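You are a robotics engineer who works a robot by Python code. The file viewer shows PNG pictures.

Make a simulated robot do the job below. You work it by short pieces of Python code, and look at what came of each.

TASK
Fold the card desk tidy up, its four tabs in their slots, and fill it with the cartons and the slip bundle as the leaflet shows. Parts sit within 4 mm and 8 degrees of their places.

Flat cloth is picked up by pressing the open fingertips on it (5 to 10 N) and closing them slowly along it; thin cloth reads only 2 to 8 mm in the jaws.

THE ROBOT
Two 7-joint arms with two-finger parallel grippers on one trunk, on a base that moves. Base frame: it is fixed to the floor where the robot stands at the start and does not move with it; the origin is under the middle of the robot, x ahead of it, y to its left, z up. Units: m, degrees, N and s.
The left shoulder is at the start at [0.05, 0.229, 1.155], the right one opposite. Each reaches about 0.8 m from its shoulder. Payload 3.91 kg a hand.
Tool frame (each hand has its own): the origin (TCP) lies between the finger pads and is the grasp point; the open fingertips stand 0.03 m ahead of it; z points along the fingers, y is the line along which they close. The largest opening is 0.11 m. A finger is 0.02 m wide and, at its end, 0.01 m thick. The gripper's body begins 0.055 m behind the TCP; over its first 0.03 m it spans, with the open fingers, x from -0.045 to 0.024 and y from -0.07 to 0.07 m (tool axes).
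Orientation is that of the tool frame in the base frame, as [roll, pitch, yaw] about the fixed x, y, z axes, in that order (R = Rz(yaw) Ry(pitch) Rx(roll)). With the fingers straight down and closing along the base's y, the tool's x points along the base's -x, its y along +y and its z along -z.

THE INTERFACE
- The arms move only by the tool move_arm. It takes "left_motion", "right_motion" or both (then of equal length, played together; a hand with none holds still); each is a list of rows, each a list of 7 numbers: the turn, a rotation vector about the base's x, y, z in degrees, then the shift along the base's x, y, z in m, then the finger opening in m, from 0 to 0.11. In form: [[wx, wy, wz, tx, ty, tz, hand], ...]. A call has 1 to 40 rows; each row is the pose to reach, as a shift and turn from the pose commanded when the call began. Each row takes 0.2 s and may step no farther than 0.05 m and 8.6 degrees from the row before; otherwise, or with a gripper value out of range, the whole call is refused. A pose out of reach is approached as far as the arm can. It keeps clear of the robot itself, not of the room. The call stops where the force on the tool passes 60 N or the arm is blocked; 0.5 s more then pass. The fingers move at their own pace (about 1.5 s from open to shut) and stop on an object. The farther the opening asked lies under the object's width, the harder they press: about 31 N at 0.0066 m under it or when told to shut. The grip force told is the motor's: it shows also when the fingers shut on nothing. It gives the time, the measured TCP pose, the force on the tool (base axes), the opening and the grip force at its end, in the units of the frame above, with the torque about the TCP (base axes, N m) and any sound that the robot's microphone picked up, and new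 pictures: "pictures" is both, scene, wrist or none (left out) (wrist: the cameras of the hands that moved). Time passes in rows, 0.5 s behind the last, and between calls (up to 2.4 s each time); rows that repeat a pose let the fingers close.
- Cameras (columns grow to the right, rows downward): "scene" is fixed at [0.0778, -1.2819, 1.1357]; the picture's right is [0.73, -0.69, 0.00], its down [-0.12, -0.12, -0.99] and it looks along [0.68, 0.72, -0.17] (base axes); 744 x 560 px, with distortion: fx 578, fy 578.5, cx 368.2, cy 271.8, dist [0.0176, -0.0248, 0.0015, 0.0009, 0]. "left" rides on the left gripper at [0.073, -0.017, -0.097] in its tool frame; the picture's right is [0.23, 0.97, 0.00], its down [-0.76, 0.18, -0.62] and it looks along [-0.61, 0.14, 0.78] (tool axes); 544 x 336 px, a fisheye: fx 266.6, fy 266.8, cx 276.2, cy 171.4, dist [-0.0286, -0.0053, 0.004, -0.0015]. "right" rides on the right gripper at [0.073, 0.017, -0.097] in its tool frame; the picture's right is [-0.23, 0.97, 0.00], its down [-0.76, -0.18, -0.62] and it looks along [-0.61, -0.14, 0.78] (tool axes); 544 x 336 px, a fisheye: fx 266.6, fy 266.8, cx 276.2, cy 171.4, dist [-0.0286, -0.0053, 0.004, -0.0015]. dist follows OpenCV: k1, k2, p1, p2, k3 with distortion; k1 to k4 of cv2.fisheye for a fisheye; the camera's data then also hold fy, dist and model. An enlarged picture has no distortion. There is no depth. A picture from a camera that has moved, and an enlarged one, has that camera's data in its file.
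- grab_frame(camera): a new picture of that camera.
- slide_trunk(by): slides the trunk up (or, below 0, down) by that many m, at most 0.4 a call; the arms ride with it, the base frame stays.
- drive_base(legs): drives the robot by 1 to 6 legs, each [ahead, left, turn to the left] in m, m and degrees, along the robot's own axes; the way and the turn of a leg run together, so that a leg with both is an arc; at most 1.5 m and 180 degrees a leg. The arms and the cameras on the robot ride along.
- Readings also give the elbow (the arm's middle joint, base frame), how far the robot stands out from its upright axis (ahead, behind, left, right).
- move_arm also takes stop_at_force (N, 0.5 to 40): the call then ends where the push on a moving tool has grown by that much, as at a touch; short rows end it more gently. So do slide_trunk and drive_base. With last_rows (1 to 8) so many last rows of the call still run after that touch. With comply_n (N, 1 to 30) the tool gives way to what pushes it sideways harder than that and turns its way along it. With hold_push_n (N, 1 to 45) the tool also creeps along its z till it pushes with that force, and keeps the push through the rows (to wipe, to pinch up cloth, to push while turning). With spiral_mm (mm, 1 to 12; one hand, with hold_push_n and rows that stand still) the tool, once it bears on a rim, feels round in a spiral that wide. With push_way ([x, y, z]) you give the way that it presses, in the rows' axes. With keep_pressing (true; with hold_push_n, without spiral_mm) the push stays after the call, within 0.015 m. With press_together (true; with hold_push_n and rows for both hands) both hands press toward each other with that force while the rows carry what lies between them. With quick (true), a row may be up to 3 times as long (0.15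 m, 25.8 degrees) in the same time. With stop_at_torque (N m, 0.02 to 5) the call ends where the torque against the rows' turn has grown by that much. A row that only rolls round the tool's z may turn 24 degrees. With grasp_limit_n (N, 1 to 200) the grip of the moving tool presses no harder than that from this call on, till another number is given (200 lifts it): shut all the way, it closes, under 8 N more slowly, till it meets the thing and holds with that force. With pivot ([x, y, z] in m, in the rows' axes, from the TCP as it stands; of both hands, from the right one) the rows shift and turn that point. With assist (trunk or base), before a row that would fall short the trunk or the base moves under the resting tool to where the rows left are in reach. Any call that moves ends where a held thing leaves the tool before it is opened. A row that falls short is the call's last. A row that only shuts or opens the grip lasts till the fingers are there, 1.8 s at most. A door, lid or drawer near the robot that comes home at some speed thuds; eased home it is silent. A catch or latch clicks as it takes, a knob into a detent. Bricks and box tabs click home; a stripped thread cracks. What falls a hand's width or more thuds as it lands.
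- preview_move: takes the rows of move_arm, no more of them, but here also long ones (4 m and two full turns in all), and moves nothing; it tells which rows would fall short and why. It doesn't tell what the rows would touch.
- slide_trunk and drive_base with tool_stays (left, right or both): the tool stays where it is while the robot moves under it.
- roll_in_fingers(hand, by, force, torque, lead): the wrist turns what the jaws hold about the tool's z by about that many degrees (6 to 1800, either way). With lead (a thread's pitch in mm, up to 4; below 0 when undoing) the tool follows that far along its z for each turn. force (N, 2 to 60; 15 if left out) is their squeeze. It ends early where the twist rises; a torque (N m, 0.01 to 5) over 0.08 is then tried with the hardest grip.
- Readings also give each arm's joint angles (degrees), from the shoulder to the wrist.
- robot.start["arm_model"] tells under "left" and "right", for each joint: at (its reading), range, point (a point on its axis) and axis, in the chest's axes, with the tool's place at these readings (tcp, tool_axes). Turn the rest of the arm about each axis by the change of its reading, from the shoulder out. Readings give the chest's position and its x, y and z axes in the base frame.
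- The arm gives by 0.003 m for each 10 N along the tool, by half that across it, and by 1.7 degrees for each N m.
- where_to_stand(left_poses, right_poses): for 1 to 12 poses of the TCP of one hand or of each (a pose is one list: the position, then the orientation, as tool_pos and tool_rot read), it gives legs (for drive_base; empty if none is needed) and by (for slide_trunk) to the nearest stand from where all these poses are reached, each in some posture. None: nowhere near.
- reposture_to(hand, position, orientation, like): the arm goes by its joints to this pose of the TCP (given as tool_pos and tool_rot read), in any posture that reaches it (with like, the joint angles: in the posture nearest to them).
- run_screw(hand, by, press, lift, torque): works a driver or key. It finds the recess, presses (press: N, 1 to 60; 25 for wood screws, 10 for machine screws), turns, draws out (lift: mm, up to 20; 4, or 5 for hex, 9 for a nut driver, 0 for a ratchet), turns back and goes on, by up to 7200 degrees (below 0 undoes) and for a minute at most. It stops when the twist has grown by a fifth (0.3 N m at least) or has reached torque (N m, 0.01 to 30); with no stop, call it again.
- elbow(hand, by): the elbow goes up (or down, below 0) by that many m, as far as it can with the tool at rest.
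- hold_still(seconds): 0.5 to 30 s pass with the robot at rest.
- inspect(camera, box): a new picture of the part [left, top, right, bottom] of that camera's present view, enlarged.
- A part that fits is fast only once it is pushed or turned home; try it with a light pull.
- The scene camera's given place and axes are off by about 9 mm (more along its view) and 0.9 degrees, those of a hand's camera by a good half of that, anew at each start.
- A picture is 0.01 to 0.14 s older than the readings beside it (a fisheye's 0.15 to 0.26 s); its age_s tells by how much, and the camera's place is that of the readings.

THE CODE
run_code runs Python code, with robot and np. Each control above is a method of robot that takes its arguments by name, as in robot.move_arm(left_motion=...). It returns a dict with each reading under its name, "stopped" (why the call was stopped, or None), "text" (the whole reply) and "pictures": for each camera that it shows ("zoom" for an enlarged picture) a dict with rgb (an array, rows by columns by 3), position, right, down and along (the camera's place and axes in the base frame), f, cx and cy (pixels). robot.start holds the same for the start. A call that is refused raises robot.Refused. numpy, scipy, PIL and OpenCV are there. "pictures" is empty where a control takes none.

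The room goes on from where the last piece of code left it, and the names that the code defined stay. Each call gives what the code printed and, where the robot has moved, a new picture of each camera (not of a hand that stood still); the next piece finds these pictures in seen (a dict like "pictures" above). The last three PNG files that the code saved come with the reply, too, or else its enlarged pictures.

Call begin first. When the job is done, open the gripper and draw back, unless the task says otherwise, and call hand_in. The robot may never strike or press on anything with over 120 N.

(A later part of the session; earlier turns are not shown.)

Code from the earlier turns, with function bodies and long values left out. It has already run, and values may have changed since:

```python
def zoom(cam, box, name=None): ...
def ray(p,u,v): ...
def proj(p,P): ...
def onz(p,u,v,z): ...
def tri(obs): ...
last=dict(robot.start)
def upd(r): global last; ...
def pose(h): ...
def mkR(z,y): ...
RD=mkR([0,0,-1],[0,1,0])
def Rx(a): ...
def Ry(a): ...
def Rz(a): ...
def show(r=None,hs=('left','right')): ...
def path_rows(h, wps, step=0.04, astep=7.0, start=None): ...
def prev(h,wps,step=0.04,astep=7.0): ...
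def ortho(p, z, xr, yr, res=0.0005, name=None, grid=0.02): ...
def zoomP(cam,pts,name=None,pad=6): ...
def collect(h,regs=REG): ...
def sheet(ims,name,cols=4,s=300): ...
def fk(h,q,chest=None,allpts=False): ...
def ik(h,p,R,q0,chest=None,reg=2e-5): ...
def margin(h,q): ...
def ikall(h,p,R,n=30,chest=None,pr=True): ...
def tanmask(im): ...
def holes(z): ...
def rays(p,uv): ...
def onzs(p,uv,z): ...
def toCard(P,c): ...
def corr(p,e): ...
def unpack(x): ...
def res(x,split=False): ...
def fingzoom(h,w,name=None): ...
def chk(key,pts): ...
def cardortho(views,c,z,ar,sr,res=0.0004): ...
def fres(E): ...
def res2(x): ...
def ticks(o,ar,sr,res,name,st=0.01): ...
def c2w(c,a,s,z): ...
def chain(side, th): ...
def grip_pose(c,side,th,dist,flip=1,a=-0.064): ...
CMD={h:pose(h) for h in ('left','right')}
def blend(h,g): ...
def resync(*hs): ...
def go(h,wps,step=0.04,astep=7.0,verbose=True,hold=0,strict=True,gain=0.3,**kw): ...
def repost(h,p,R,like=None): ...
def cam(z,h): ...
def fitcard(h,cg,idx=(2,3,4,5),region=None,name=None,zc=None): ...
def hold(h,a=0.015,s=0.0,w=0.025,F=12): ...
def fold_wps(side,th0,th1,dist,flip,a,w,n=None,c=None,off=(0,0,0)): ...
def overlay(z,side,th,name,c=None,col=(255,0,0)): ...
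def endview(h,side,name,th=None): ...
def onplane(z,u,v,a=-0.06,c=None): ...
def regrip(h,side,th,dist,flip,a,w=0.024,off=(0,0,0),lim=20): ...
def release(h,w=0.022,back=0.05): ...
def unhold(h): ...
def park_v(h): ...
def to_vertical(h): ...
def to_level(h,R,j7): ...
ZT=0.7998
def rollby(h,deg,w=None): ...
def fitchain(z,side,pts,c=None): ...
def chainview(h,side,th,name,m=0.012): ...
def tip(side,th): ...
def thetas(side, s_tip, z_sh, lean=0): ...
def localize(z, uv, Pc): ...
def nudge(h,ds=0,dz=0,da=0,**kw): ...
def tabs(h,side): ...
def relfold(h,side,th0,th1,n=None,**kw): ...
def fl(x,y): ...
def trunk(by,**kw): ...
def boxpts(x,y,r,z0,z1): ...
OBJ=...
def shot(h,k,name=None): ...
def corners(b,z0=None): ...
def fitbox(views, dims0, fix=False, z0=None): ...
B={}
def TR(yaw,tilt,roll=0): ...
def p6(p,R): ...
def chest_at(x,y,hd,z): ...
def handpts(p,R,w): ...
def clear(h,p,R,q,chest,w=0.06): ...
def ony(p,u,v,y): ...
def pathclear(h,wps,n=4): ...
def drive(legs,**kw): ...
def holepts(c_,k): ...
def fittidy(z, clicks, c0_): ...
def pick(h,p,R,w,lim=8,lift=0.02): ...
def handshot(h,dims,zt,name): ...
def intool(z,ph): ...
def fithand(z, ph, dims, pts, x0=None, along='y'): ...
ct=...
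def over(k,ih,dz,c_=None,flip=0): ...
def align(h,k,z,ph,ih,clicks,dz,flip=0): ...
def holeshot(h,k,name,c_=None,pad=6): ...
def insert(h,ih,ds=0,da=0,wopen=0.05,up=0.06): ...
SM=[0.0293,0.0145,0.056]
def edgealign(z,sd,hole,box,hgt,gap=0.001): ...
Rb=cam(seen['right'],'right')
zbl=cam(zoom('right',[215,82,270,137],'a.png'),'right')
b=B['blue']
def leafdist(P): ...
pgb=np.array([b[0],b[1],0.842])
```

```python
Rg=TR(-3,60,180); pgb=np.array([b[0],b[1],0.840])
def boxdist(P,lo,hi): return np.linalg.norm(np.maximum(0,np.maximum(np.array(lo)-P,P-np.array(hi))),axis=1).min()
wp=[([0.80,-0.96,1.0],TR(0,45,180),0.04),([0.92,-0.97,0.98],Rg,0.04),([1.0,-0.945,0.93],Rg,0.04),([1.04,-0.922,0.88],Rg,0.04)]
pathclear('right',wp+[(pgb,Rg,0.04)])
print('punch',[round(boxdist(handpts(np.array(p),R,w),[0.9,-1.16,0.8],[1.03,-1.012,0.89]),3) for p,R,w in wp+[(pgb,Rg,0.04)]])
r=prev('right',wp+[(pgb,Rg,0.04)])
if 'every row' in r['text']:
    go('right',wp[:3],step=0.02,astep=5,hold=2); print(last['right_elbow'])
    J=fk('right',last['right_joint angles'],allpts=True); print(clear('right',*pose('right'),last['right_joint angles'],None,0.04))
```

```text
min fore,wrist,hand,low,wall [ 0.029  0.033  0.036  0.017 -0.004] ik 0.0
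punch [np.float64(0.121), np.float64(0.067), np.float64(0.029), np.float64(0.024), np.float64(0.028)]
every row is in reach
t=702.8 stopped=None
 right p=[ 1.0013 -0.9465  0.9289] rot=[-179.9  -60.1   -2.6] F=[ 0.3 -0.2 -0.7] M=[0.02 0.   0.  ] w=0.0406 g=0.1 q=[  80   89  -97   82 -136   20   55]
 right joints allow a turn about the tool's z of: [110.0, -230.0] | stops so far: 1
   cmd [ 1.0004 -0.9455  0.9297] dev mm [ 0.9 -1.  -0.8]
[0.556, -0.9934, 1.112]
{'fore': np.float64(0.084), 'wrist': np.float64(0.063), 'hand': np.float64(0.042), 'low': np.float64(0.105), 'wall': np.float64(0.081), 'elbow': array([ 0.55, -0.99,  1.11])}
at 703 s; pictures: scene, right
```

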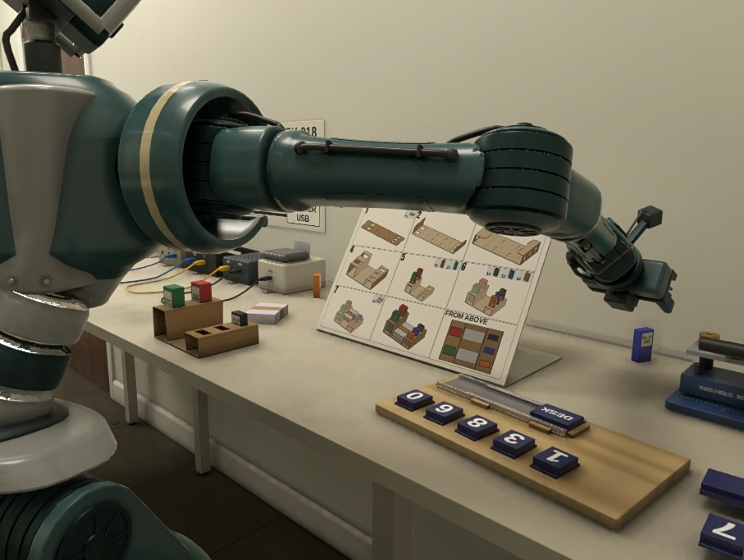

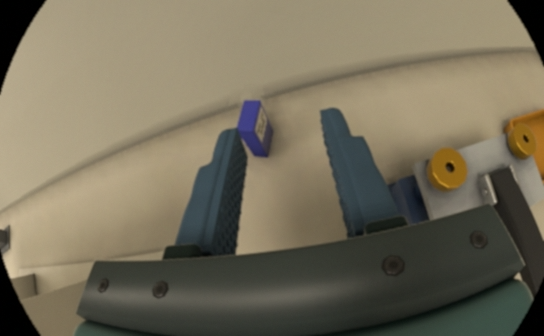

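```python
r=go('right',wp[3:],step=0.008,hold=3,stop_at_force=4); print(last['right_elbow'],clear('right',*pose('right'),last['right_joint angles'],None,0.04))
OBJ['blue']=(b[0],b[1],0.018,0.858)
zbl=shot('right','blue','a.png'); print(proj(zbl,corners(b)).round().tolist())
```

```text
t=706.3 stopped=None
 right p=[ 1.0402 -0.9222  0.879 ] rot=[179.9 -60.   -2.7] F=[ 0.3  0.  -0.7] M=[ 0.03 -0.02  0.01] w=0.0406 g=0.1 q=[  70   77  -94   69 -149   15   71]
 right joints allow a turn about the tool's z of: [210.0, -270.0] | stops so far: 1
   cmd [ 1.0401 -0.9221  0.8797] dev mm [ 0.1 -0.1 -0.7]
[0.603, -0.9583, 1.095] {'fore': np.float64(0.038), 'wrist': np.float64(0.037), 'hand': np.float64(0.057), 'low': np.float64(0.056), 'wall': np.float64(0.042), 'elbow': array([ 0.6 , -0.96,  1.09])}
[[317.0, 307.0], [280.0, 500.0], [384.0, 511.0], [418.0, 314.0], [217.0, 58.0], [161.0, 302.0], [300.0, 312.0], [350.0, 61.0]]
at 706 s; pictures: scene, right, a.png
```

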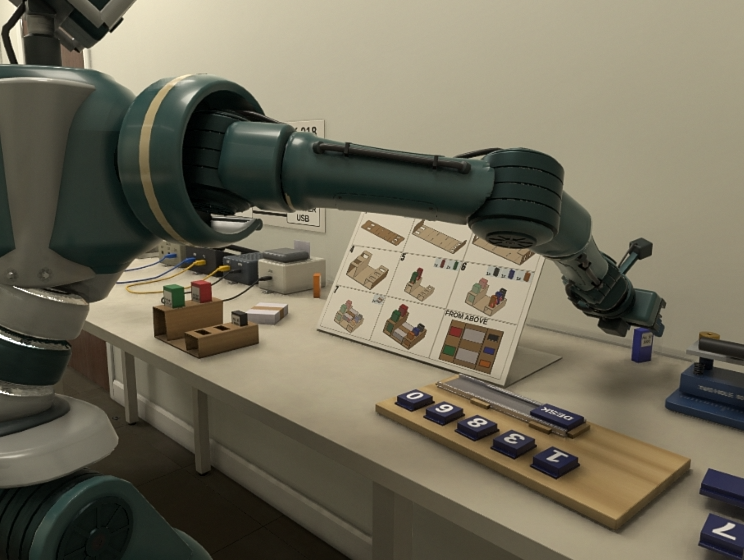

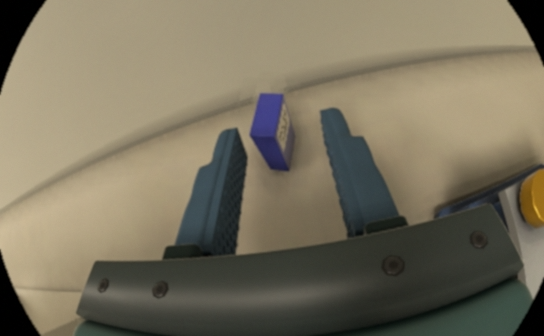

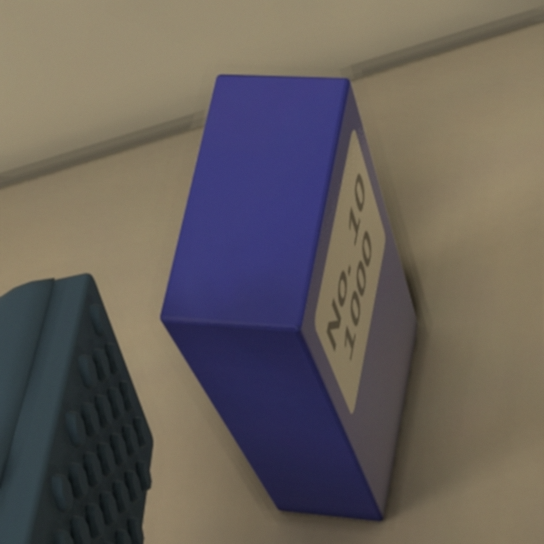

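```python
b=fitbox([(zbl,[(161,319),(301,331),(350,78),(217,74)],[(279,510),(384,520),(418,320)])],SM,fix=True); B['blue']=b
pgb=np.array([b[0],b[1],0.839])
r=go('right',(pgb,Rg,0.04),step=0.005,hold=2,stop_at_force=3); print(last['right_elbow'],clear('right',*pose('right'),last['right_joint angles'],None,0.04))
if not r['stopped']:
    go('right',(None,None,0.028),hold=1,verbose=False)
    go('right',(None,None,0.0),hold=8,grasp_limit_n=7)
zoom('right',[190,60,380,230],'a.png');
```

```text
box xy [ 1.0845 -0.9179] yaw -19.8 dims [29.3 14.5 56. ] rms 0.27
t=709.5 stopped=None
 right p=[ 1.0841 -0.9181  0.8391] rot=[179.9 -60.   -3.2] F=[-0.6  0.  -0.5] M=[ 0.04  0.02 -0.01] w=0.0406 g=0.1 q=[  69   63 -100   47 -140    6   67]
 right joints allow a turn about the tool's z of: [210.0, -270.0] | stops so far: 1
   cmd [ 1.0844 -0.918   0.839 ] dev mm [-0.3 -0.1  0.1]
[0.6487, -0.9055, 1.0663] {'fore': np.float64(0.03), 'wrist': np.float64(0.04), 'hand': np.float64(0.1), 'low': np.float64(0.016), 'wall': np.float64(-0.002), 'elbow': array([ 0.65, -0.91,  1.07])}
t=713.9 stopped=None
 right p=[ 1.0841 -0.918   0.8393] rot=[179.9 -60.   -3.2] F=[ 0.3  0.3 -0.1] M=[-0.01  0.04  0.  ] w=0.0150 g=8.9 q=[  69   63 -100   47 -140    6   67]
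 right joints allow a turn about the tool's z of: [210.0, -270.0] | stops so far: 1
   cmd [ 1.0842 -0.918   0.8391] dev mm [-0.1 -0.   0.2]
at 714 s; pictures: scene, right, a.png
```

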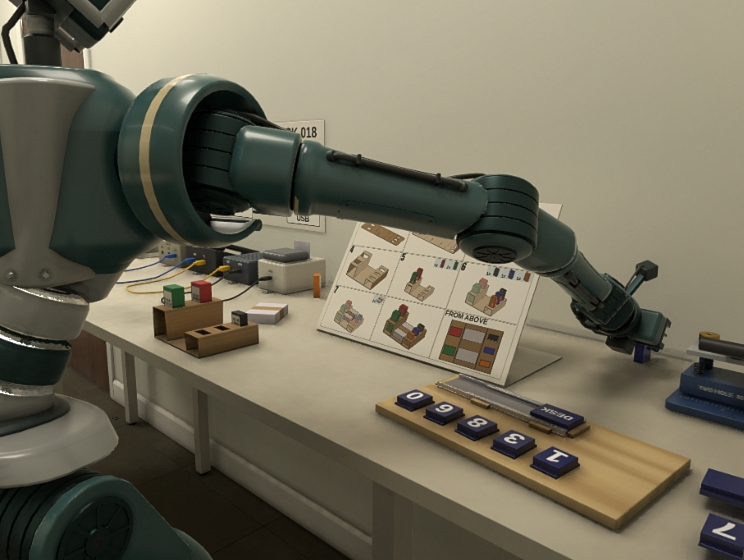

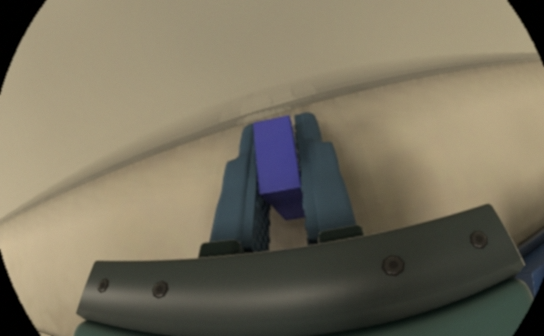

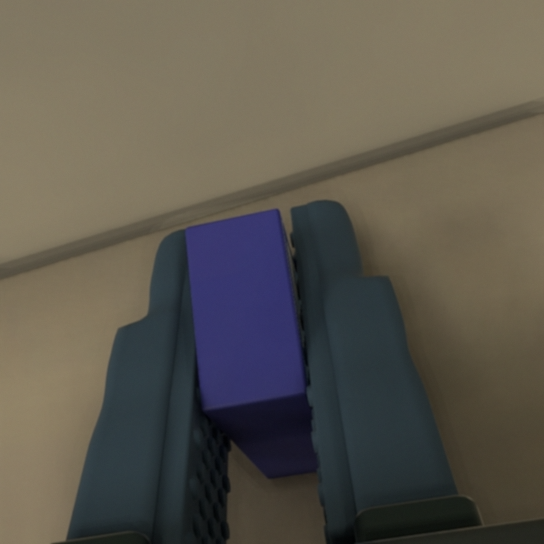

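```python
back=[(pgb+[-0.004,0,0.012],Rg,0.0),([1.04,-0.922,0.885],Rg,0.0)]
r=prev('right',back+[([1.0,-0.945,0.93],Rg,0.0),([0.92,-0.97,0.98],Rg,0.0),([0.80,-0.96,1.0],TR(0,60,180),0.0)],step=0.02)
if 'every row' in r['text']:
    go('right',back,step=0.006,hold=1); print(last['right_elbow'])
    go('right',[([1.0,-0.945,0.93],Rg,0.0),([0.92,-0.97,0.98],Rg,0.0),([0.80,-0.96,1.0],TR(0,60,180),0.0)],step=0.012,hold=1); print(last['right_elbow'])
```

```text
every row is in reach
t=717.0 stopped=None
 right p=[ 1.0419 -0.9221  0.885 ] rot=[180.  -60.   -2.6] F=[-0.7  0.3  0.3] M=[-0.01  0.04  0.  ] w=0.0150 g=9.1 q=[  70   77  -93   69 -146   16   68]
 right joints allow a turn about the tool's z of: [210.0, -270.0] | stops so far: 1
   cmd [ 1.0406 -0.922   0.885 ] dev mm [ 1.3 -0.1  0. ]
[0.6028, -0.9561, 1.0935]
t=722.5 stopped=None
 right p=[ 0.8011 -0.9584  0.9989] rot=[179.9 -59.9   0. ] F=[-0.2  0.9 -0.7] M=[-0.02  0.    0.01] w=0.0150 g=8.7 q=[  75  129  -90  122 -127   21   44]
 right joints allow a turn about the tool's z of: [180.0, -260.0] | stops so far: 1
   cmd [ 0.8003 -0.9595  0.9997] dev mm [ 0.8  1.1 -0.8]
[0.35, -1.0133, 1.1679]
at 723 s; pictures: scene, right
```

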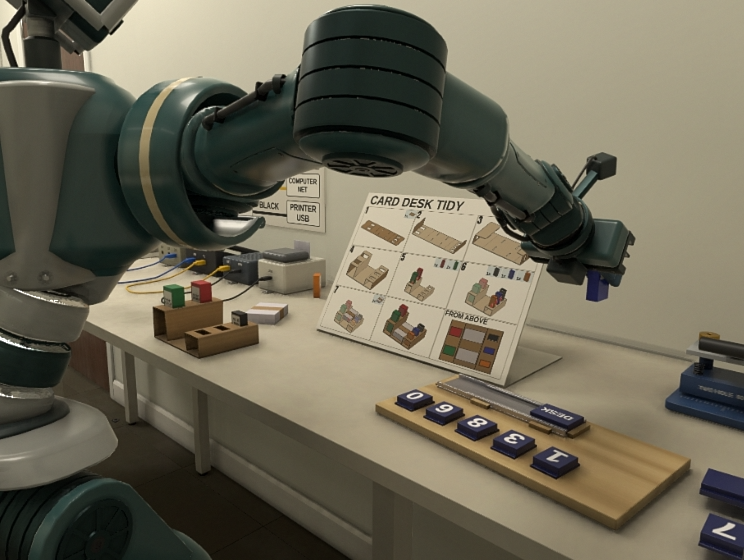

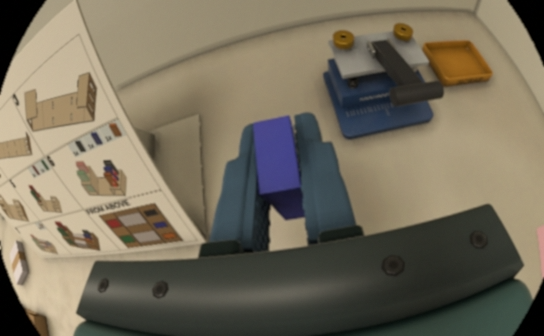

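```python
trunk(0.05)
drive([[0,0,-21.5]])
drive([[-0.02,0.22,0],[-0.11,0,0]])
show()
Rs=TR(0,60,180); ps=np.array([0.66,-0.56,0.839])
prev('right',[(ps+[0,-0.05,0.15],Rs,0.0),(ps,Rs,0.0)])
```

```text
None [0.2841, -0.5173, 1.173] [-0.396, 0.107] [0.39, 0.295, 0.561, 0.64]
None [0.2873, -0.5166, -0.1] [0.284, -0.5177, 1.173] [0.39, 0.295, 0.56, 0.64] ['stops so far: 1']
None [0.1538, -0.3024, 0.1] [0.1554, -0.295, 1.1744] [0.389, 0.295, 0.561, 0.64] ['stops so far: 1']
t=728.7 stopped=None
 left p=[ 0.4986 -0.0574  1.0513] rot=[-179.7    0.2  179.8] F=[-0.4  0.2  0.4] M=[ 0.01 -0.02  0.01] w=0.0494 g=0.0 q=[  88   63  -74  128  -82  102 -114]
 right p=[ 0.4712 -0.8958  1.0492] rot=[-180.   -60.   -21.8] F=[-0.1  0.2 -1. ] M=[-0.05  0.    0.  ] w=0.0150 g=8.9 q=[  75  129  -90  122 -127   20   44]
 stops so far: 1
right hand would fall short: row 11, 12, 13 (row 11: joint 5 at its end (1 is at the shoulder); short by 0.036 m and 0.0 degrees; another posture of the arm reaches the last pose; with assist the robot looks for a place from which the rows are in reach)
at 729 s; pictures: scene, right, left
```

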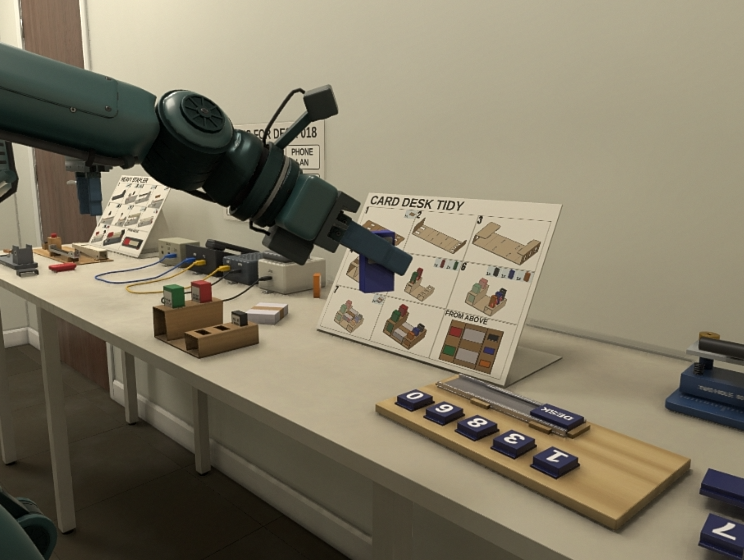

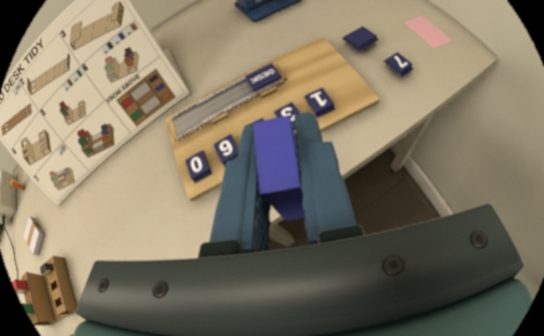

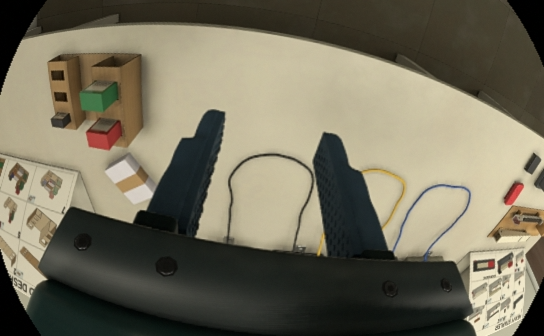

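```python
Rs=TR(55,60,180); ps=np.array([0.66,-0.55,0.839])
wp=[([0.58,-0.72,1.03],TR(30,60,180),0.0),(ps+[0,0,0.10],Rs,0.0),(ps+[0,0,0.007],Rs,0.0)]
pathclear('right',wp)
r=prev('right',wp+[(ps-[0,0,0.005],Rs,0.0)])
if 'every row' in r['text']:
    go('right',wp[:2],step=0.02,astep=5); print(last['right_elbow'])
    go('right',wp[2:],step=0.01,hold=1)
    r=go('right',(ps-[0,0,0.006],Rs,0.0),step=0.001,stop_at_force=2.5)
zoom('scene',[260,280,420,400],'a.png');
```

```text
min fore,wrist,hand,low,wall [0.251 0.158 0.113 0.023 0.418] ik 0.0449
every row is in reach
t=734.3 stopped=None
 right p=[ 0.6577 -0.5497  0.9395] rot=[-179.6  -60.1   54.8] F=[ 0.3  0.1 -0.1] M=[-0.02 -0.03 -0.01] w=0.0150 g=9.0 q=[ -60  125   20  101 -135  -26   42]
 right joints allow a turn about the tool's z of: [150.0, -230.0] | stops so far: 1
   cmd [ 0.6593 -0.5499  0.9391] dev mm [-1.6  0.2  0.4]
[0.3742, -0.771, 1.2543]
t=736.0 stopped=None
 right p=[ 0.6594 -0.5495  0.8883] rot=[179.6 -60.   55.4] F=[ 0.5 -0.4 -0.4] M=[ 0.   -0.01  0.01] w=0.0150 g=8.8 q=[-66 146   1  96 -99 -46  18]
 right hand out of reach, approached as far as the arm can: row 6 (row 6: joint 1, 2 at its end (1 is at the shoulder); short by 0.003 m and 0.0 degrees) | right joints allow a turn about the tool's z of: [150.0, -190.0] | stops so far: 1
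   cmd [ 0.6594 -0.5495  0.8883] dev mm [0. 0. 0.]
Traceback (most recent call last):
  File "code120", line 8, in <module>
    go('right',wp[2:],step=0.01,hold=1)
    ~~^^^^^^^^^^^^^^^^^^^^^^^^^^^^^^^^^
  File "code24", line 22, in go
    if strict and bad: raise RuntimeError('move fell short')
                       ^^^^^^^^^^^^^^^^^^^^^^^^^^^^^^^^^^^^^
RuntimeError: move fell short
at 736 s; pictures: scene, right
```

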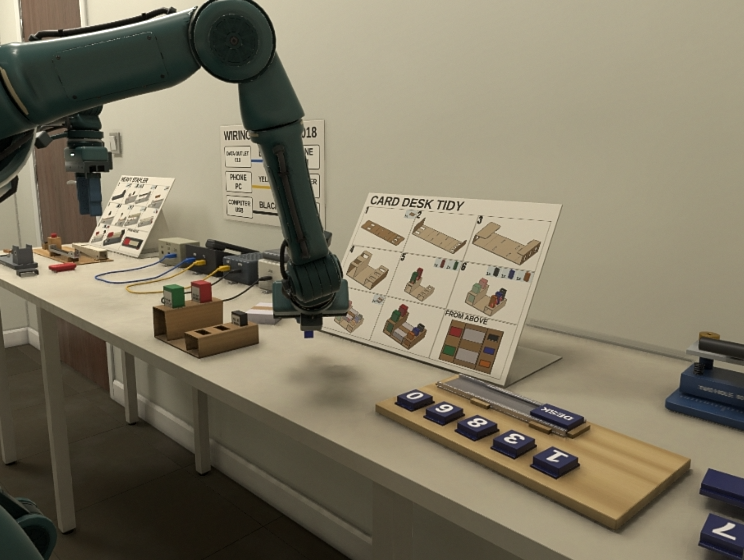

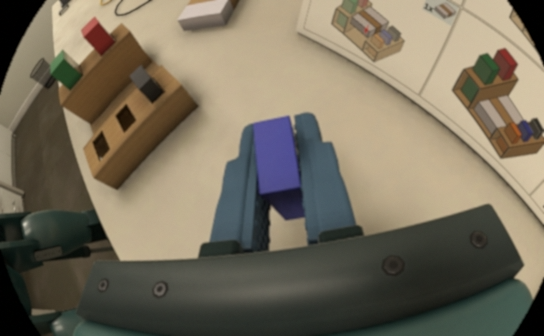

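```python
go('right',(ps+[0,0,0.08],Rs,0.0),step=0.01,hold=1)
trunk(-0.07)
print(pose('right')[0])
go('right',(ps+[0,0,0.007],Rs,0.0),step=0.004,hold=2)
r=go('right',(ps-[0,0,0.006],Rs,0.0),step=0.001,stop_at_force=2.5)
zoom('scene',[260,280,420,400],'a.png');
```

```text
t=737.2 stopped=None
 right p=[ 0.6592 -0.5513  0.9175] rot=[179.6 -59.9  55.4] F=[-0.1 -0.8 -0.7] M=[-0.03 -0.02  0.  ] w=0.0150 g=9.3 q=[ -60  142    3   99 -106  -41   23]
 right joints allow a turn about the tool's z of: [150.0, -210.0] | stops so far: 1
   cmd [ 0.6598 -0.5504  0.9185] dev mm [-0.6 -0.9 -1. ]
None [0.1536, -0.2963, 1.1058] [-0.325, 0.178] [0.537, 0.295, 0.561, 0.487]
[ 0.6585 -0.5502  0.8483]
t=739.3 stopped=None
 right p=[ 0.6606 -0.5501  0.8443] rot=[-179.3  -60.    54. ] F=[0.1 0.7 0.1] M=[ 0.03 -0.02 -0.02] w=0.0150 g=9.1 q=[ -61  140    5   98 -107  -40   24]
 right joints allow a turn about the tool's z of: [150.0, -210.0] | stops so far: 1
   cmd [ 0.6602 -0.55    0.8455] dev mm [ 0.4 -0.1 -1.2]
t=741.5 stopped=stopped in row 9 (right hand): the force on the tool changed by as much as was asked; the commanded pose now lies on the row's line, as far along as the tool got
 right p=[ 0.6609 -0.5505  0.8393] rot=[-179.4  -60.    54.1] F=[-0.8  0.3  0.4] M=[ 0.02 -0.02  0.03] w=0.0150 g=8.9 q=[ -63  136   10   98 -113  -35   26]
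 right joints allow a turn about the tool's z of: [150.0, -200.0] | stops so far: 1 | stopped in row 9 (right hand): the force on the tool changed by as much as was asked; the commanded pose now lies on the row's line, as far along as the tool got
   cmd [ 0.6609 -0.5505  0.8393] dev mm [0. 0. 0.]
at 742 s; pictures: scene, right, left, a.png
```

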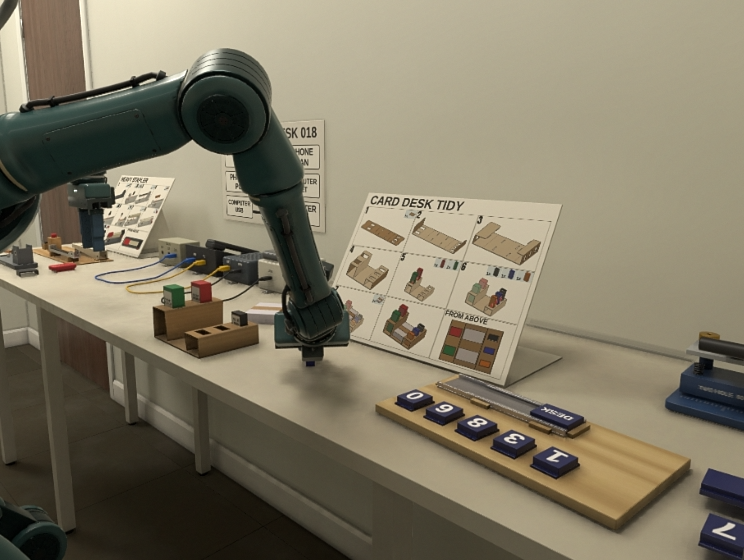

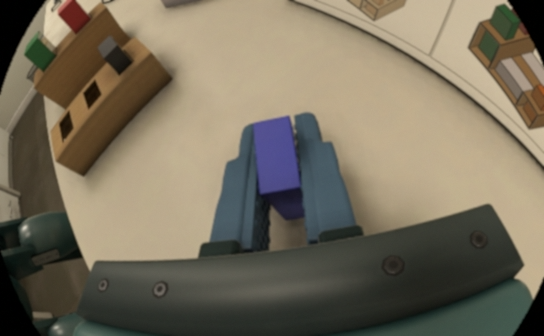

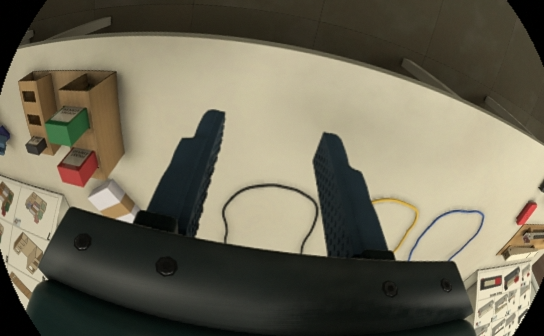

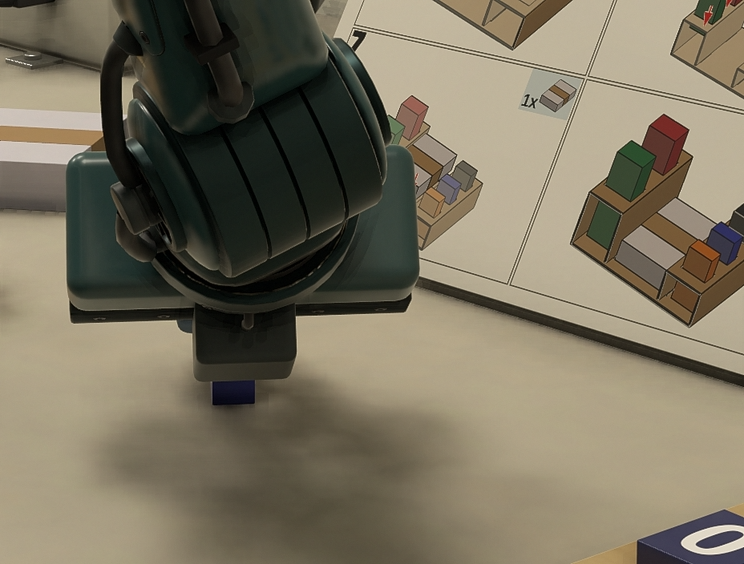

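```python
go('right',(None,None,0.04),hold=2,verbose=False)
p,R=CMD['right']
go('right',[(p+[0,0,0.06]-R.apply([0,0,0.02]),R,None),(p+[0,0,0.12]-R.apply([0,0,0.04]),R,None)],step=0.01)
trunk(0.06)
go('right',[([0.58,-0.64,1.08],R,None)],step=0.03)
pt=np.array([0.53,-0.64,1.08]); q,e=ik('right',pt,RD,[100,66,-93,115,-83,95,-134]); print(q.round(),e)
repost('right',pt,RD,q)
```

```text
t=746.4 stopped=None
 right p=[ 0.6408 -0.5782  0.9807] rot=[-179.3  -60.    54. ] F=[ 0.5  0.3 -0.8] M=[ 0.02 -0.06 -0.01] w=0.0397 g=0.0 q=[ -30  136   -6  108 -130  -37   51]
 right joints allow a turn about the tool's z of: [130.0, -240.0] | stops so far: 1
   cmd [ 0.6409 -0.5786  0.9797] dev mm [-0.1  0.4  1. ]
None [0.1536, -0.295, 1.1645] [-0.385, 0.118] [0.529, 0.295, 0.561, 0.512]
t=749.0 stopped=None
 right p=[ 0.5809 -0.6424  1.0799] rot=[-179.4  -60.    54. ] F=[-0.8 -0.4 -0.7] M=[ 0.   -0.01 -0.01] w=0.0397 g=0.1 q=[ -12  138  -27  111 -138  -49   54]
 right joints allow a turn about the tool's z of: [120.0, -240.0] | stops so far: 1
   cmd [ 0.5803 -0.6407  1.08  ] dev mm [ 0.6 -1.7 -0.1]
[ 107.   75.  -88.  115.  -78.  104. -138.] 1.563521132930771e-06
t=753.4 stopped=None
 right p=[ 0.5292 -0.6403  1.0807] rot=[ 180.     0.2 -179.9] F=[ 0.   1.9 -0.4] M=[ 0.   -0.03  0.03] w=0.0397 g=0.0 q=[  75   74  -56  116  -85  109 -138]
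 stops so far: 1
at 753 s; pictures: scene, right, left
```

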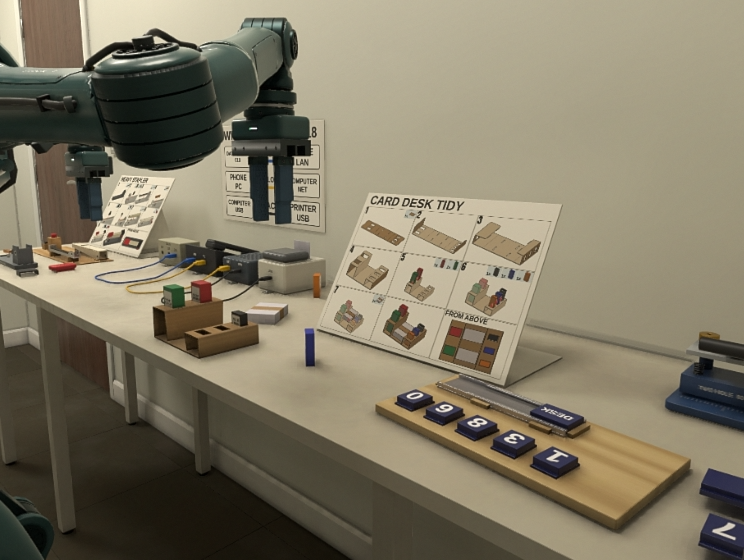

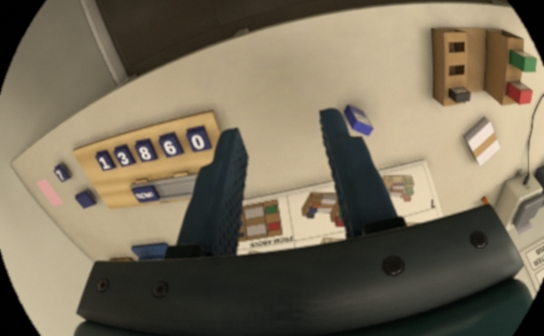

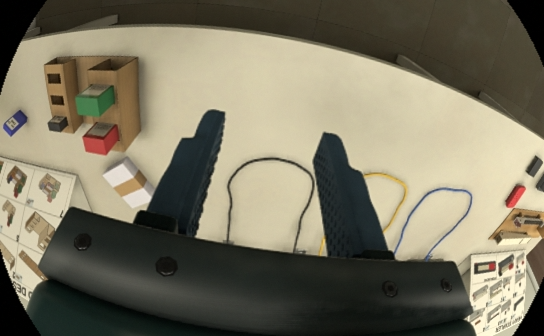

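```python
b=np.r_[0.661,-0.5505,54.0,SM]; Rp=Rz(b[2]-90)*RD
go('right',[([0.64,-0.56,1.0],Rp,0.045),([b[0],b[1],0.93],Rp,0.045)],step=0.03,hold=3)
OBJ['blue']=(b[0],b[1],0.02,0.86)
zr_=shot('right','blue','a.png'); print(proj(zr_,corners(b)).round().tolist())
```

```text
t=755.8 stopped=None
 right p=[ 0.6623 -0.5511  0.9285] rot=[-179.9   -0.2  144.1] F=[0.3 0.8 0.9] M=[-0.05  0.02  0.01] w=0.0448 g=0.0 q=[  66   45  -68   89 -106   95 -104]
 right joints allow a turn about the tool's z of: [280.0, -70.0] | stops so far: 1
   cmd [ 0.6614 -0.5507  0.9295] dev mm [ 0.9 -0.4 -1. ]
[[367.0, 110.0], [178.0, 155.0], [202.0, 246.0], [383.0, 204.0], [396.0, 246.0], [157.0, 301.0], [188.0, 407.0], [415.0, 358.0]]
at 756 s; pictures: scene, right, a.png
```

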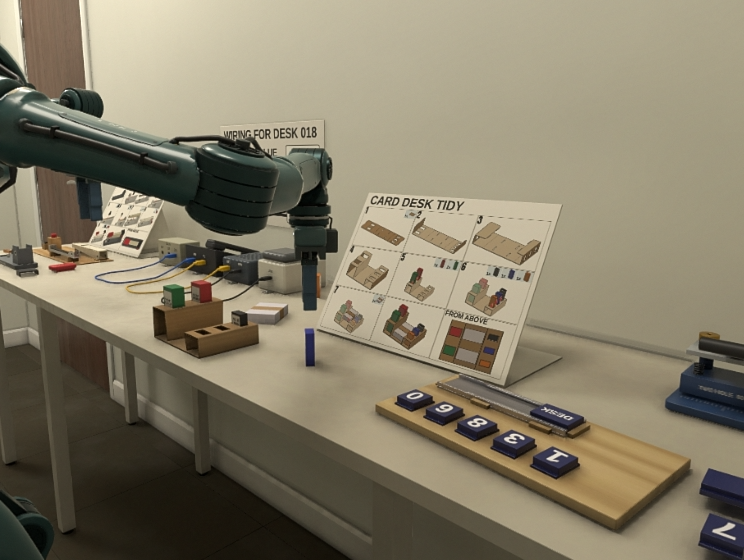

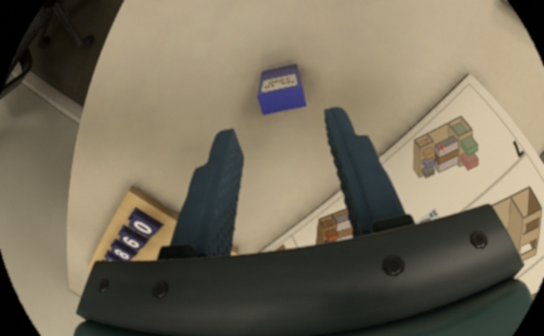

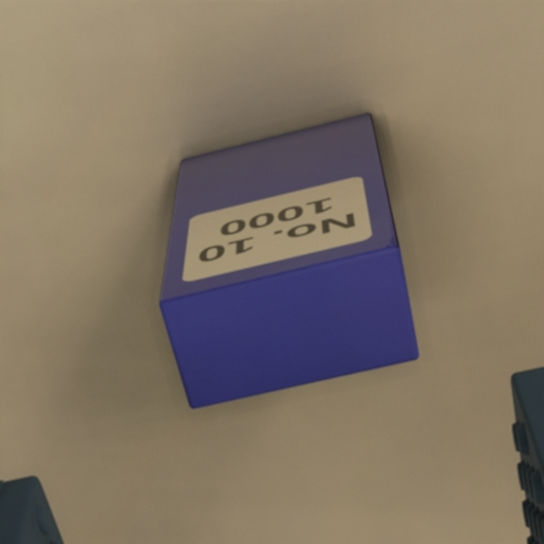

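```python
b=fitbox([(zr_,[(159,302),(399,246),(419,358),(191,408)],[(181,160),(371,113)])],SM,fix=True)
pick('right',[b[0],b[1],0.868],Rz(b[2]-90)*RD,0.045)
ih=np.array([-0.001,-0.0005,0.0684,0,0,0])
p,R=over('blue',ih,0.006)
go('right',[([b[0],b[1],0.95],None,None),(np.r_[p[:2],0.95],R,None)],step=0.02,astep=6,verbose=False)
go('right',(p,R,None),step=0.008,hold=4,stop_at_force=3)
zi=cam(zoomP('right',np.vstack([holepts(ct,'blue'),holepts(ct,'blue')+[0,0,0.04]]),'a.png',pad=6),'right'); pi_=pose('right')
zoom('scene',[180,298,260,358],'b.png');
```

```text
box xy [ 0.6615 -0.5504] yaw 54.3 dims [29.3 14.5 56. ] rms 0.22
t=761.6 stopped=None
 right p=[ 0.6626 -0.5511  0.8687] rot=[-179.9   -0.2  144.1] F=[-0.5 -0.1 -0.6] M=[ 0.01 -0.01  0.04] w=0.0295 g=7.3 q=[  61   43  -70   85 -110   88 -106]
 right joints allow a turn about the tool's z of: [300.0, -60.0] | stops so far: 1
   cmd [ 0.662  -0.5507  0.8684] dev mm [ 0.6 -0.4  0.3]
t=763.7 stopped=None
 right p=[ 0.6617 -0.5492  0.8871] rot=[-179.9   -0.2  144.1] F=[-0.1  0.1 -1.1] M=[ 0.01 -0.05 -0.03] w=0.0295 g=8.0 q=[  63   44  -70   86 -109   90 -105]
 right joints allow a turn about the tool's z of: [290.0, -70.0] | stops so far: 1
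   cmd [ 0.6619 -0.5503  0.888 ] dev mm [-0.2  1.1 -0.9]
t=769.5 stopped=None
 right p=[ 0.5961 -0.3793  0.9108] rot=[ 179.8    0.1 -179. ] F=[-0.7  0.4  0.4] M=[ 0.    0.01 -0.02] w=0.0295 g=7.6 q=[  67   28  -77   99 -110   95 -113]
 right joints allow a turn about the tool's z of: [290.0, -60.0] | stops so far: 1
   cmd [ 0.5962 -0.3795  0.9109] dev mm [-0.1  0.2 -0.1]
at 770 s; pictures: scene, right, a.png, b.png
```

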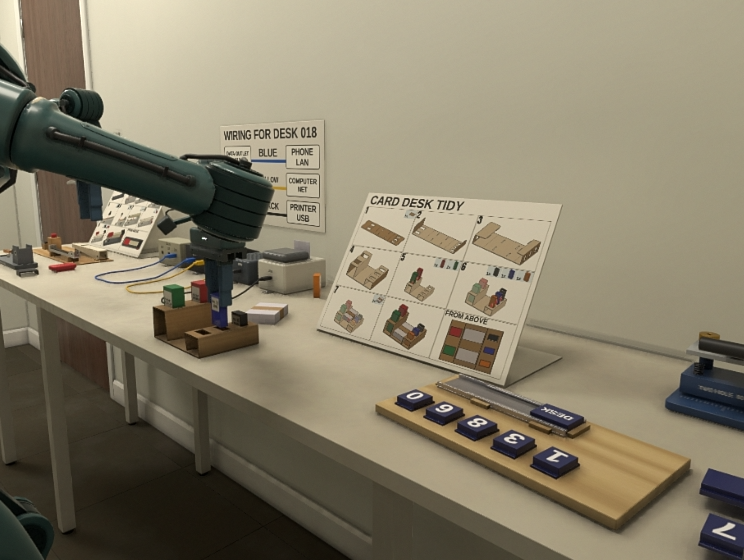

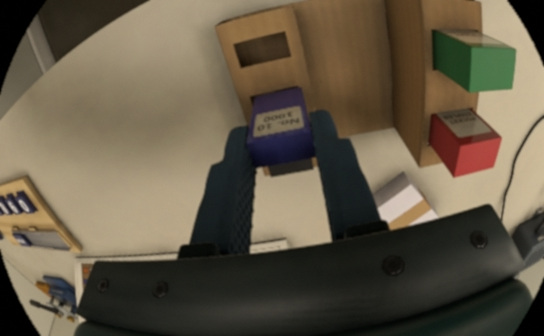

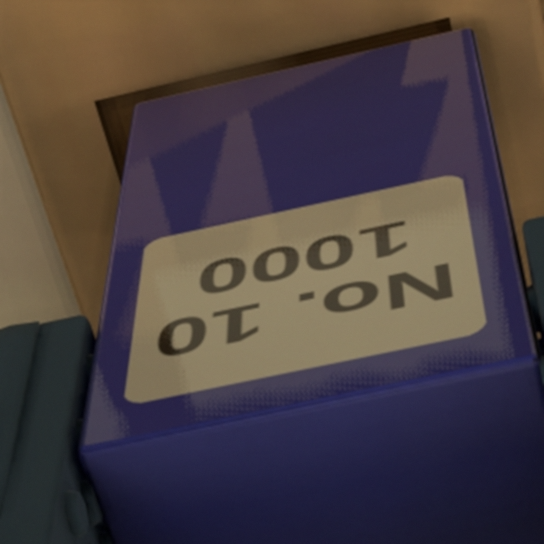

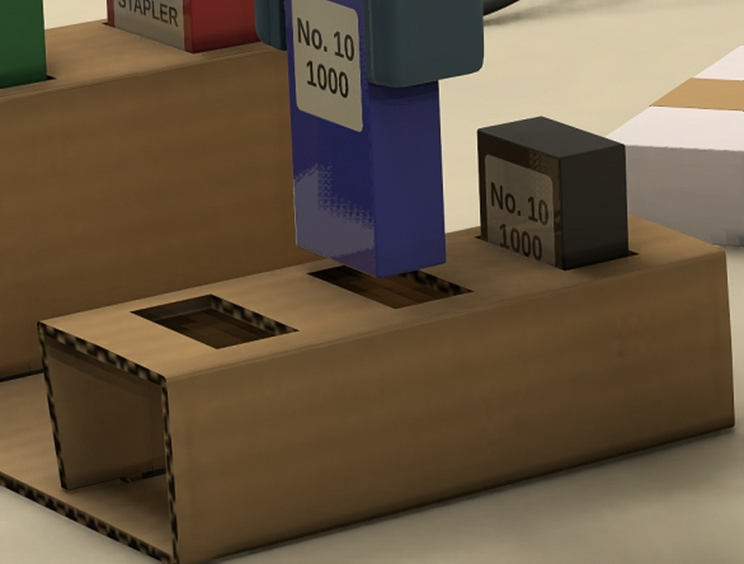

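```python
d=edgealign(zi,'R',[(94,101),(450,17)],[(135,103),(472,28)],0.005)
nudge('right',da=d[0],ds=d[1],dz=-0.003,hold=3,stop_at_force=2.5)
zi,pi_=holeshot('right','blue','a.png')
zoom('scene',[180,298,260,358],'b.png');
```

```text
da,ds mm [ 1.7 -3. ] widths 0.032 0.0293 yaw diff 0.7
t=771.3 stopped=None
 right p=[ 0.5973 -0.3822  0.9092] rot=[ 179.8    0.1 -179. ] F=[-0.5 -0.3  0.1] M=[-0.02  0.01 -0.02] w=0.0295 g=7.7 q=[  67   28  -77   99 -110   95 -113]
 right joints allow a turn about the tool's z of: [290.0, -60.0] | stops so far: 1
   cmd [ 0.598  -0.3824  0.9079] dev mm [-0.7  0.2  1.3]
at 771 s; pictures: scene, a.png, b.png
```

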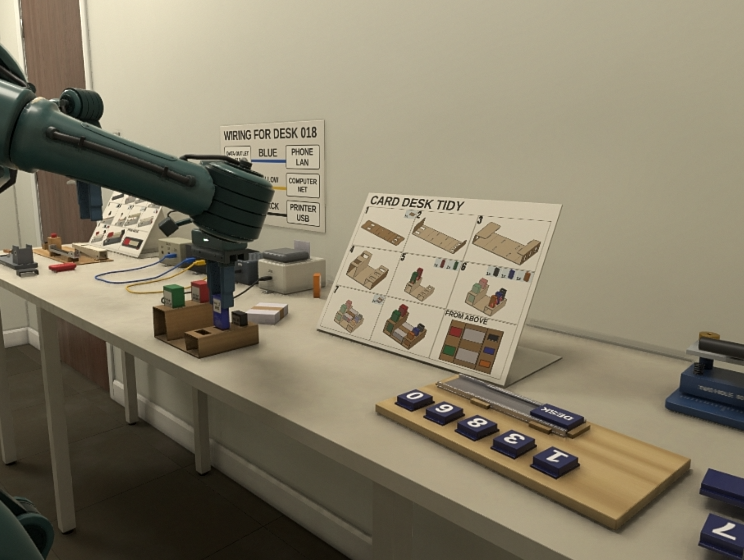

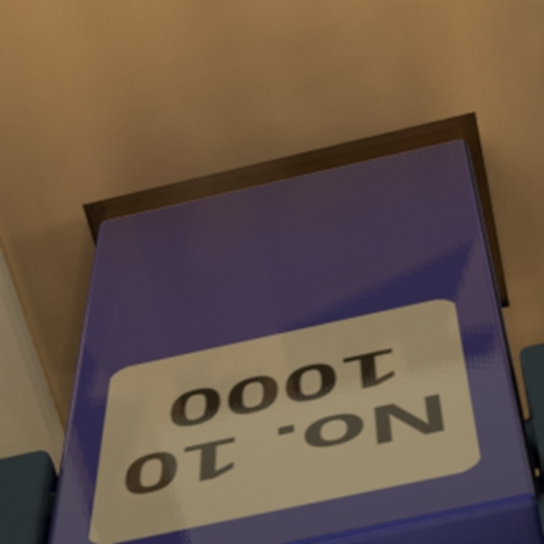

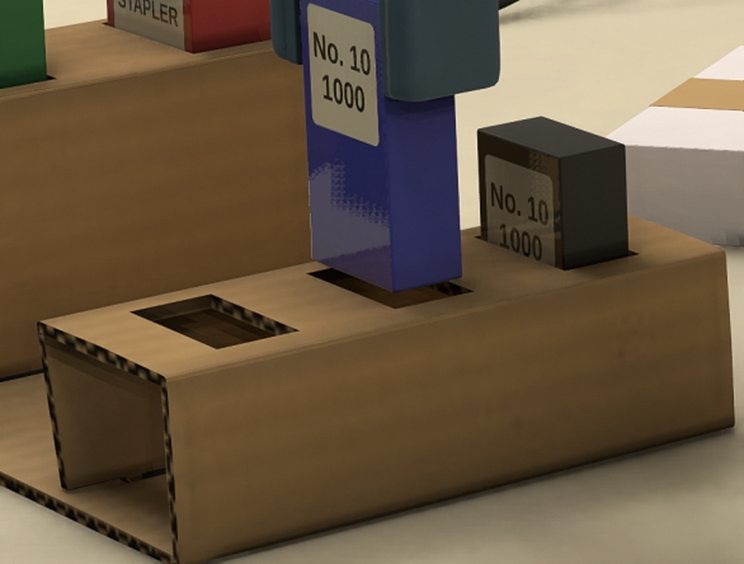

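```python
d=edgealign(zi,'R',[(82,205),(476,112)],[(101,222),(464,139)],0.0023)
print(insert('right',ih,da=d[0],ds=d[1],wopen=0.042,up=0.08))
zoom('scene',[150,275,270,365],'b.png');
```

```text
da,ds mm [ 0.1 -0.1] widths 0.032 0.0292 yaw diff 0.3
t=773.9 stopped=None
 right p=[ 0.5985 -0.3823  0.8976] rot=[ 179.8    0.1 -179. ] F=[ 0.5 -0.4 -0.8] M=[0.03 0.   0.  ] w=0.0295 g=7.1 q=[  66   28  -77   98 -111   94 -114]
 right joints allow a turn about the tool's z of: [300.0, -60.0] | stops so far: 1
   cmd [ 0.5981 -0.3825  0.8979] dev mm [ 0.4  0.2 -0.3]
t=776.0 stopped=None
 right p=[ 0.5976 -0.3823  0.8752] rot=[ 179.8    0.1 -179. ] F=[-0.7  0.4  0. ] M=[-0.03  0.   -0.01] w=0.0295 g=8.1 q=[  64   28  -79   97 -113   91 -114]
 right joints allow a turn about the tool's z of: [300.0, -60.0] | stops so far: 1
   cmd [ 0.5981 -0.3825  0.8762] dev mm [-0.5  0.2 -1. ]
t=778.6 stopped=stopped in row 10 (right hand): the force on the tool changed by as much as was asked; the commanded pose now lies on the row's line, as far along as the tool got
 right p=[ 0.5984 -0.3832  0.8711] rot=[ 179.9    0.1 -179. ] F=[-0.9 -0.7  0.2] M=[0.   0.01 0.04] w=0.0295 g=8.1 q=[  64   28  -79   96 -113   91 -114]
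 right joints allow a turn about the tool's z of: [300.0, -60.0] | stops so far: 1 | stopped in row 10 (right hand): the force on the tool changed by as much as was asked; the commanded pose now lies on the row's line, as far along as the tool got
   cmd [ 0.5984 -0.3832  0.8711] dev mm [0. 0. 0.]
end height error mm -0.1
True
at 782 s; pictures: scene, right, b.png
```

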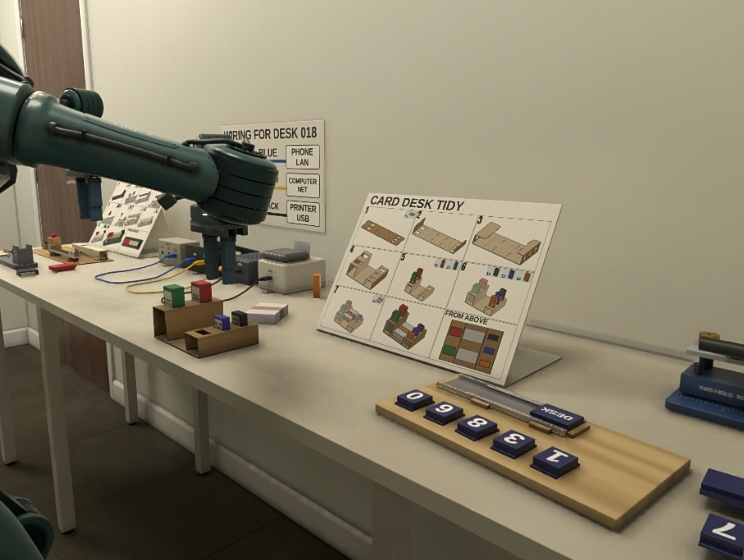

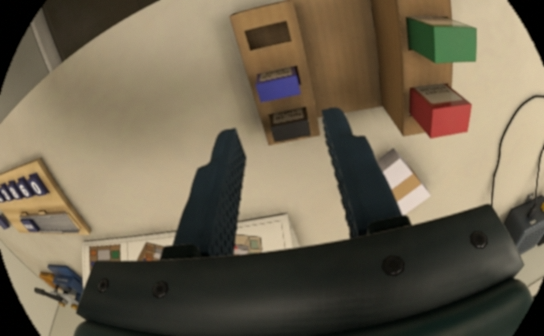

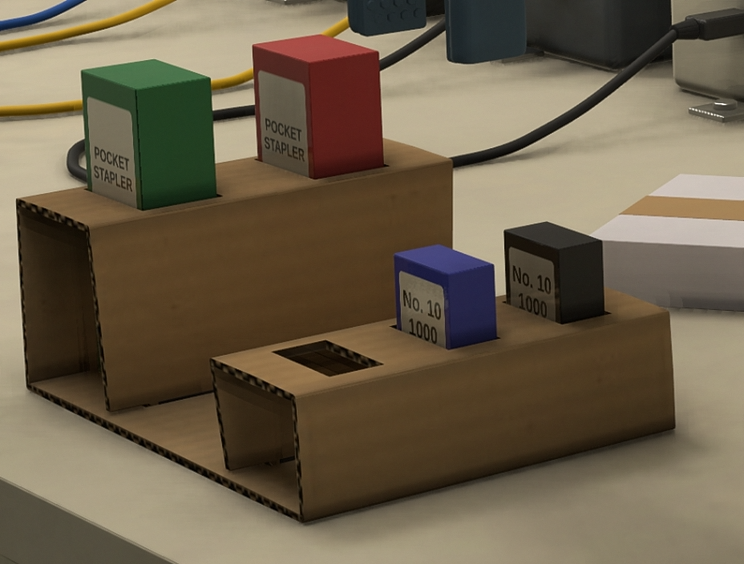

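```python
go('right',[([0.58,-0.42,1.02],RD,0.05),([0.48,-0.52,1.05],RD,0.05)],verbose=False)
b=B['orange']; Rp=Rz(b[2]+90)*RD; pgo=np.array([b[0],b[1],0.868])
print(robot.where_to_stand(left_poses=[p6(pgo,Rp),p6(pgo+[0,0,0.09],Rp)])['text'])
for st in ((0.28,-0.36,-20,1.165),(0.28,-0.36,-22,1.13),(0.27,-0.34,-25,1.165)):
    for p in (pgo,pgo+[0,0,0.09]):
        q,e=ik('left',p,Rp,[85,20,-85,40,-95,90,0],chest_at(*st)); print(st,q.round(),round(e,4))
```

```text
legs: [[0.15, -0.075, 0.0], [0.0, 0.0, -30.0]]
by: -0.1
(0.28, -0.36, -20, 1.165) [ 77.  40. -85.  46. -95.  80. -20.] 0.0
(0.28, -0.36, -20, 1.165) [ 86.  43. -84.  52. -94.  90. -18.] 0.0
(0.28, -0.36, -22, 1.13) [ 80.  46. -85.  53. -94.  84. -17.] 0.0
(0.28, -0.36, -22, 1.13) [ 89.  47. -83.  55. -94.  94. -16.] 0.0
(0.27, -0.34, -25, 1.165) [ 76.  46. -85.  50. -94.  80. -17.] 0.0
(0.27, -0.34, -25, 1.165) [ 85.  48. -84.  55. -94.  90. -15.] 0.0
at 784 s; pictures: scene, right
```

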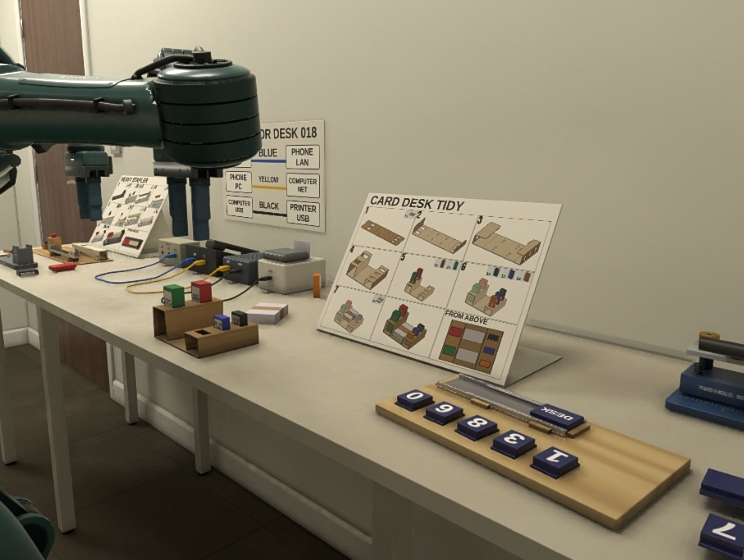

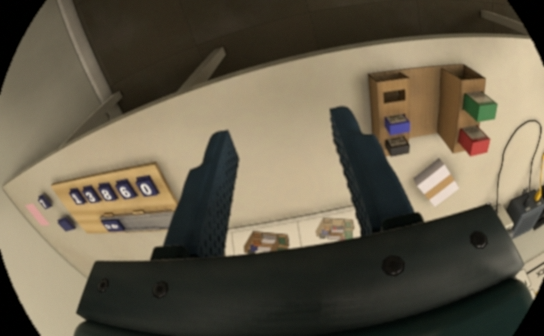

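```python
r=upd(robot.elbow(hand='right',by=0.08)); resync('right'); print(last['right_elbow'],np.round(last['right_joint angles']))
drive([[0.118,-0.05,0]])
drive([[0,0,-20]])
wp=[([0.72,-0.16,1.04],Rz(50)*RD,0.045),([0.88,-0.17,1.02],Rp,0.045),([b[0],b[1],0.99],Rp,0.045),([b[0],b[1],0.95],Rp,0.045)]
pathclear('left',wp+[(pgo,Rp,0.045)])
r=prev('left',wp+[(pgo,Rp,0.045)])
if 'every row' in r['text']:
    go('left',wp[:2],step=0.03,verbose=False); go('left',wp[2:],step=0.02,hold=3)
    OBJ['orange']=(b[0],b[1],0.02,0.86)
    zr_=shot('left','orange','a.png'); print(proj(zr_,corners(b)).round().tolist())
```

```text
[0.3679, -0.7877, 1.1702] [  82.   62.  -68.  133.  -82.  103. -109.]
None [0.2722, -0.3445, -0.0] [0.272, -0.344, 1.1848] [0.39, 0.295, 0.561, 0.557] ['stops so far: 1']
None [0.2693, -0.348, -20.2] [0.2717, -0.3444, 1.1848] [0.39, 0.295, 0.561, 0.558] ['stops so far: 1']
min fore,wrist,hand,low,wall [0.17  0.17  0.119 0.038 0.032] ik 0.0
every row is in reach
t=795.5 stopped=None
 left p=[ 0.9714 -0.1845  0.9515] rot=[-180.     0.3  -46.3] F=[ 0.4 -0.1  0.9] M=[ 0.01  0.02 -0.03] w=0.0452 g=0.1 q=[  80   38  -76   46 -101   90  -20]
 left joints allow a turn about the tool's z of: [150.0, -190.0] | stops so far: 1
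   cmd [ 0.9713 -0.185   0.9505] dev mm [0.1 0.5 1. ]
[[153.0, 222.0], [338.0, 265.0], [362.0, 170.0], [172.0, 123.0], [129.0, 366.0], [355.0, 415.0], [387.0, 305.0], [151.0, 250.0]]
at 796 s; pictures: scene, right, left, a.png
```

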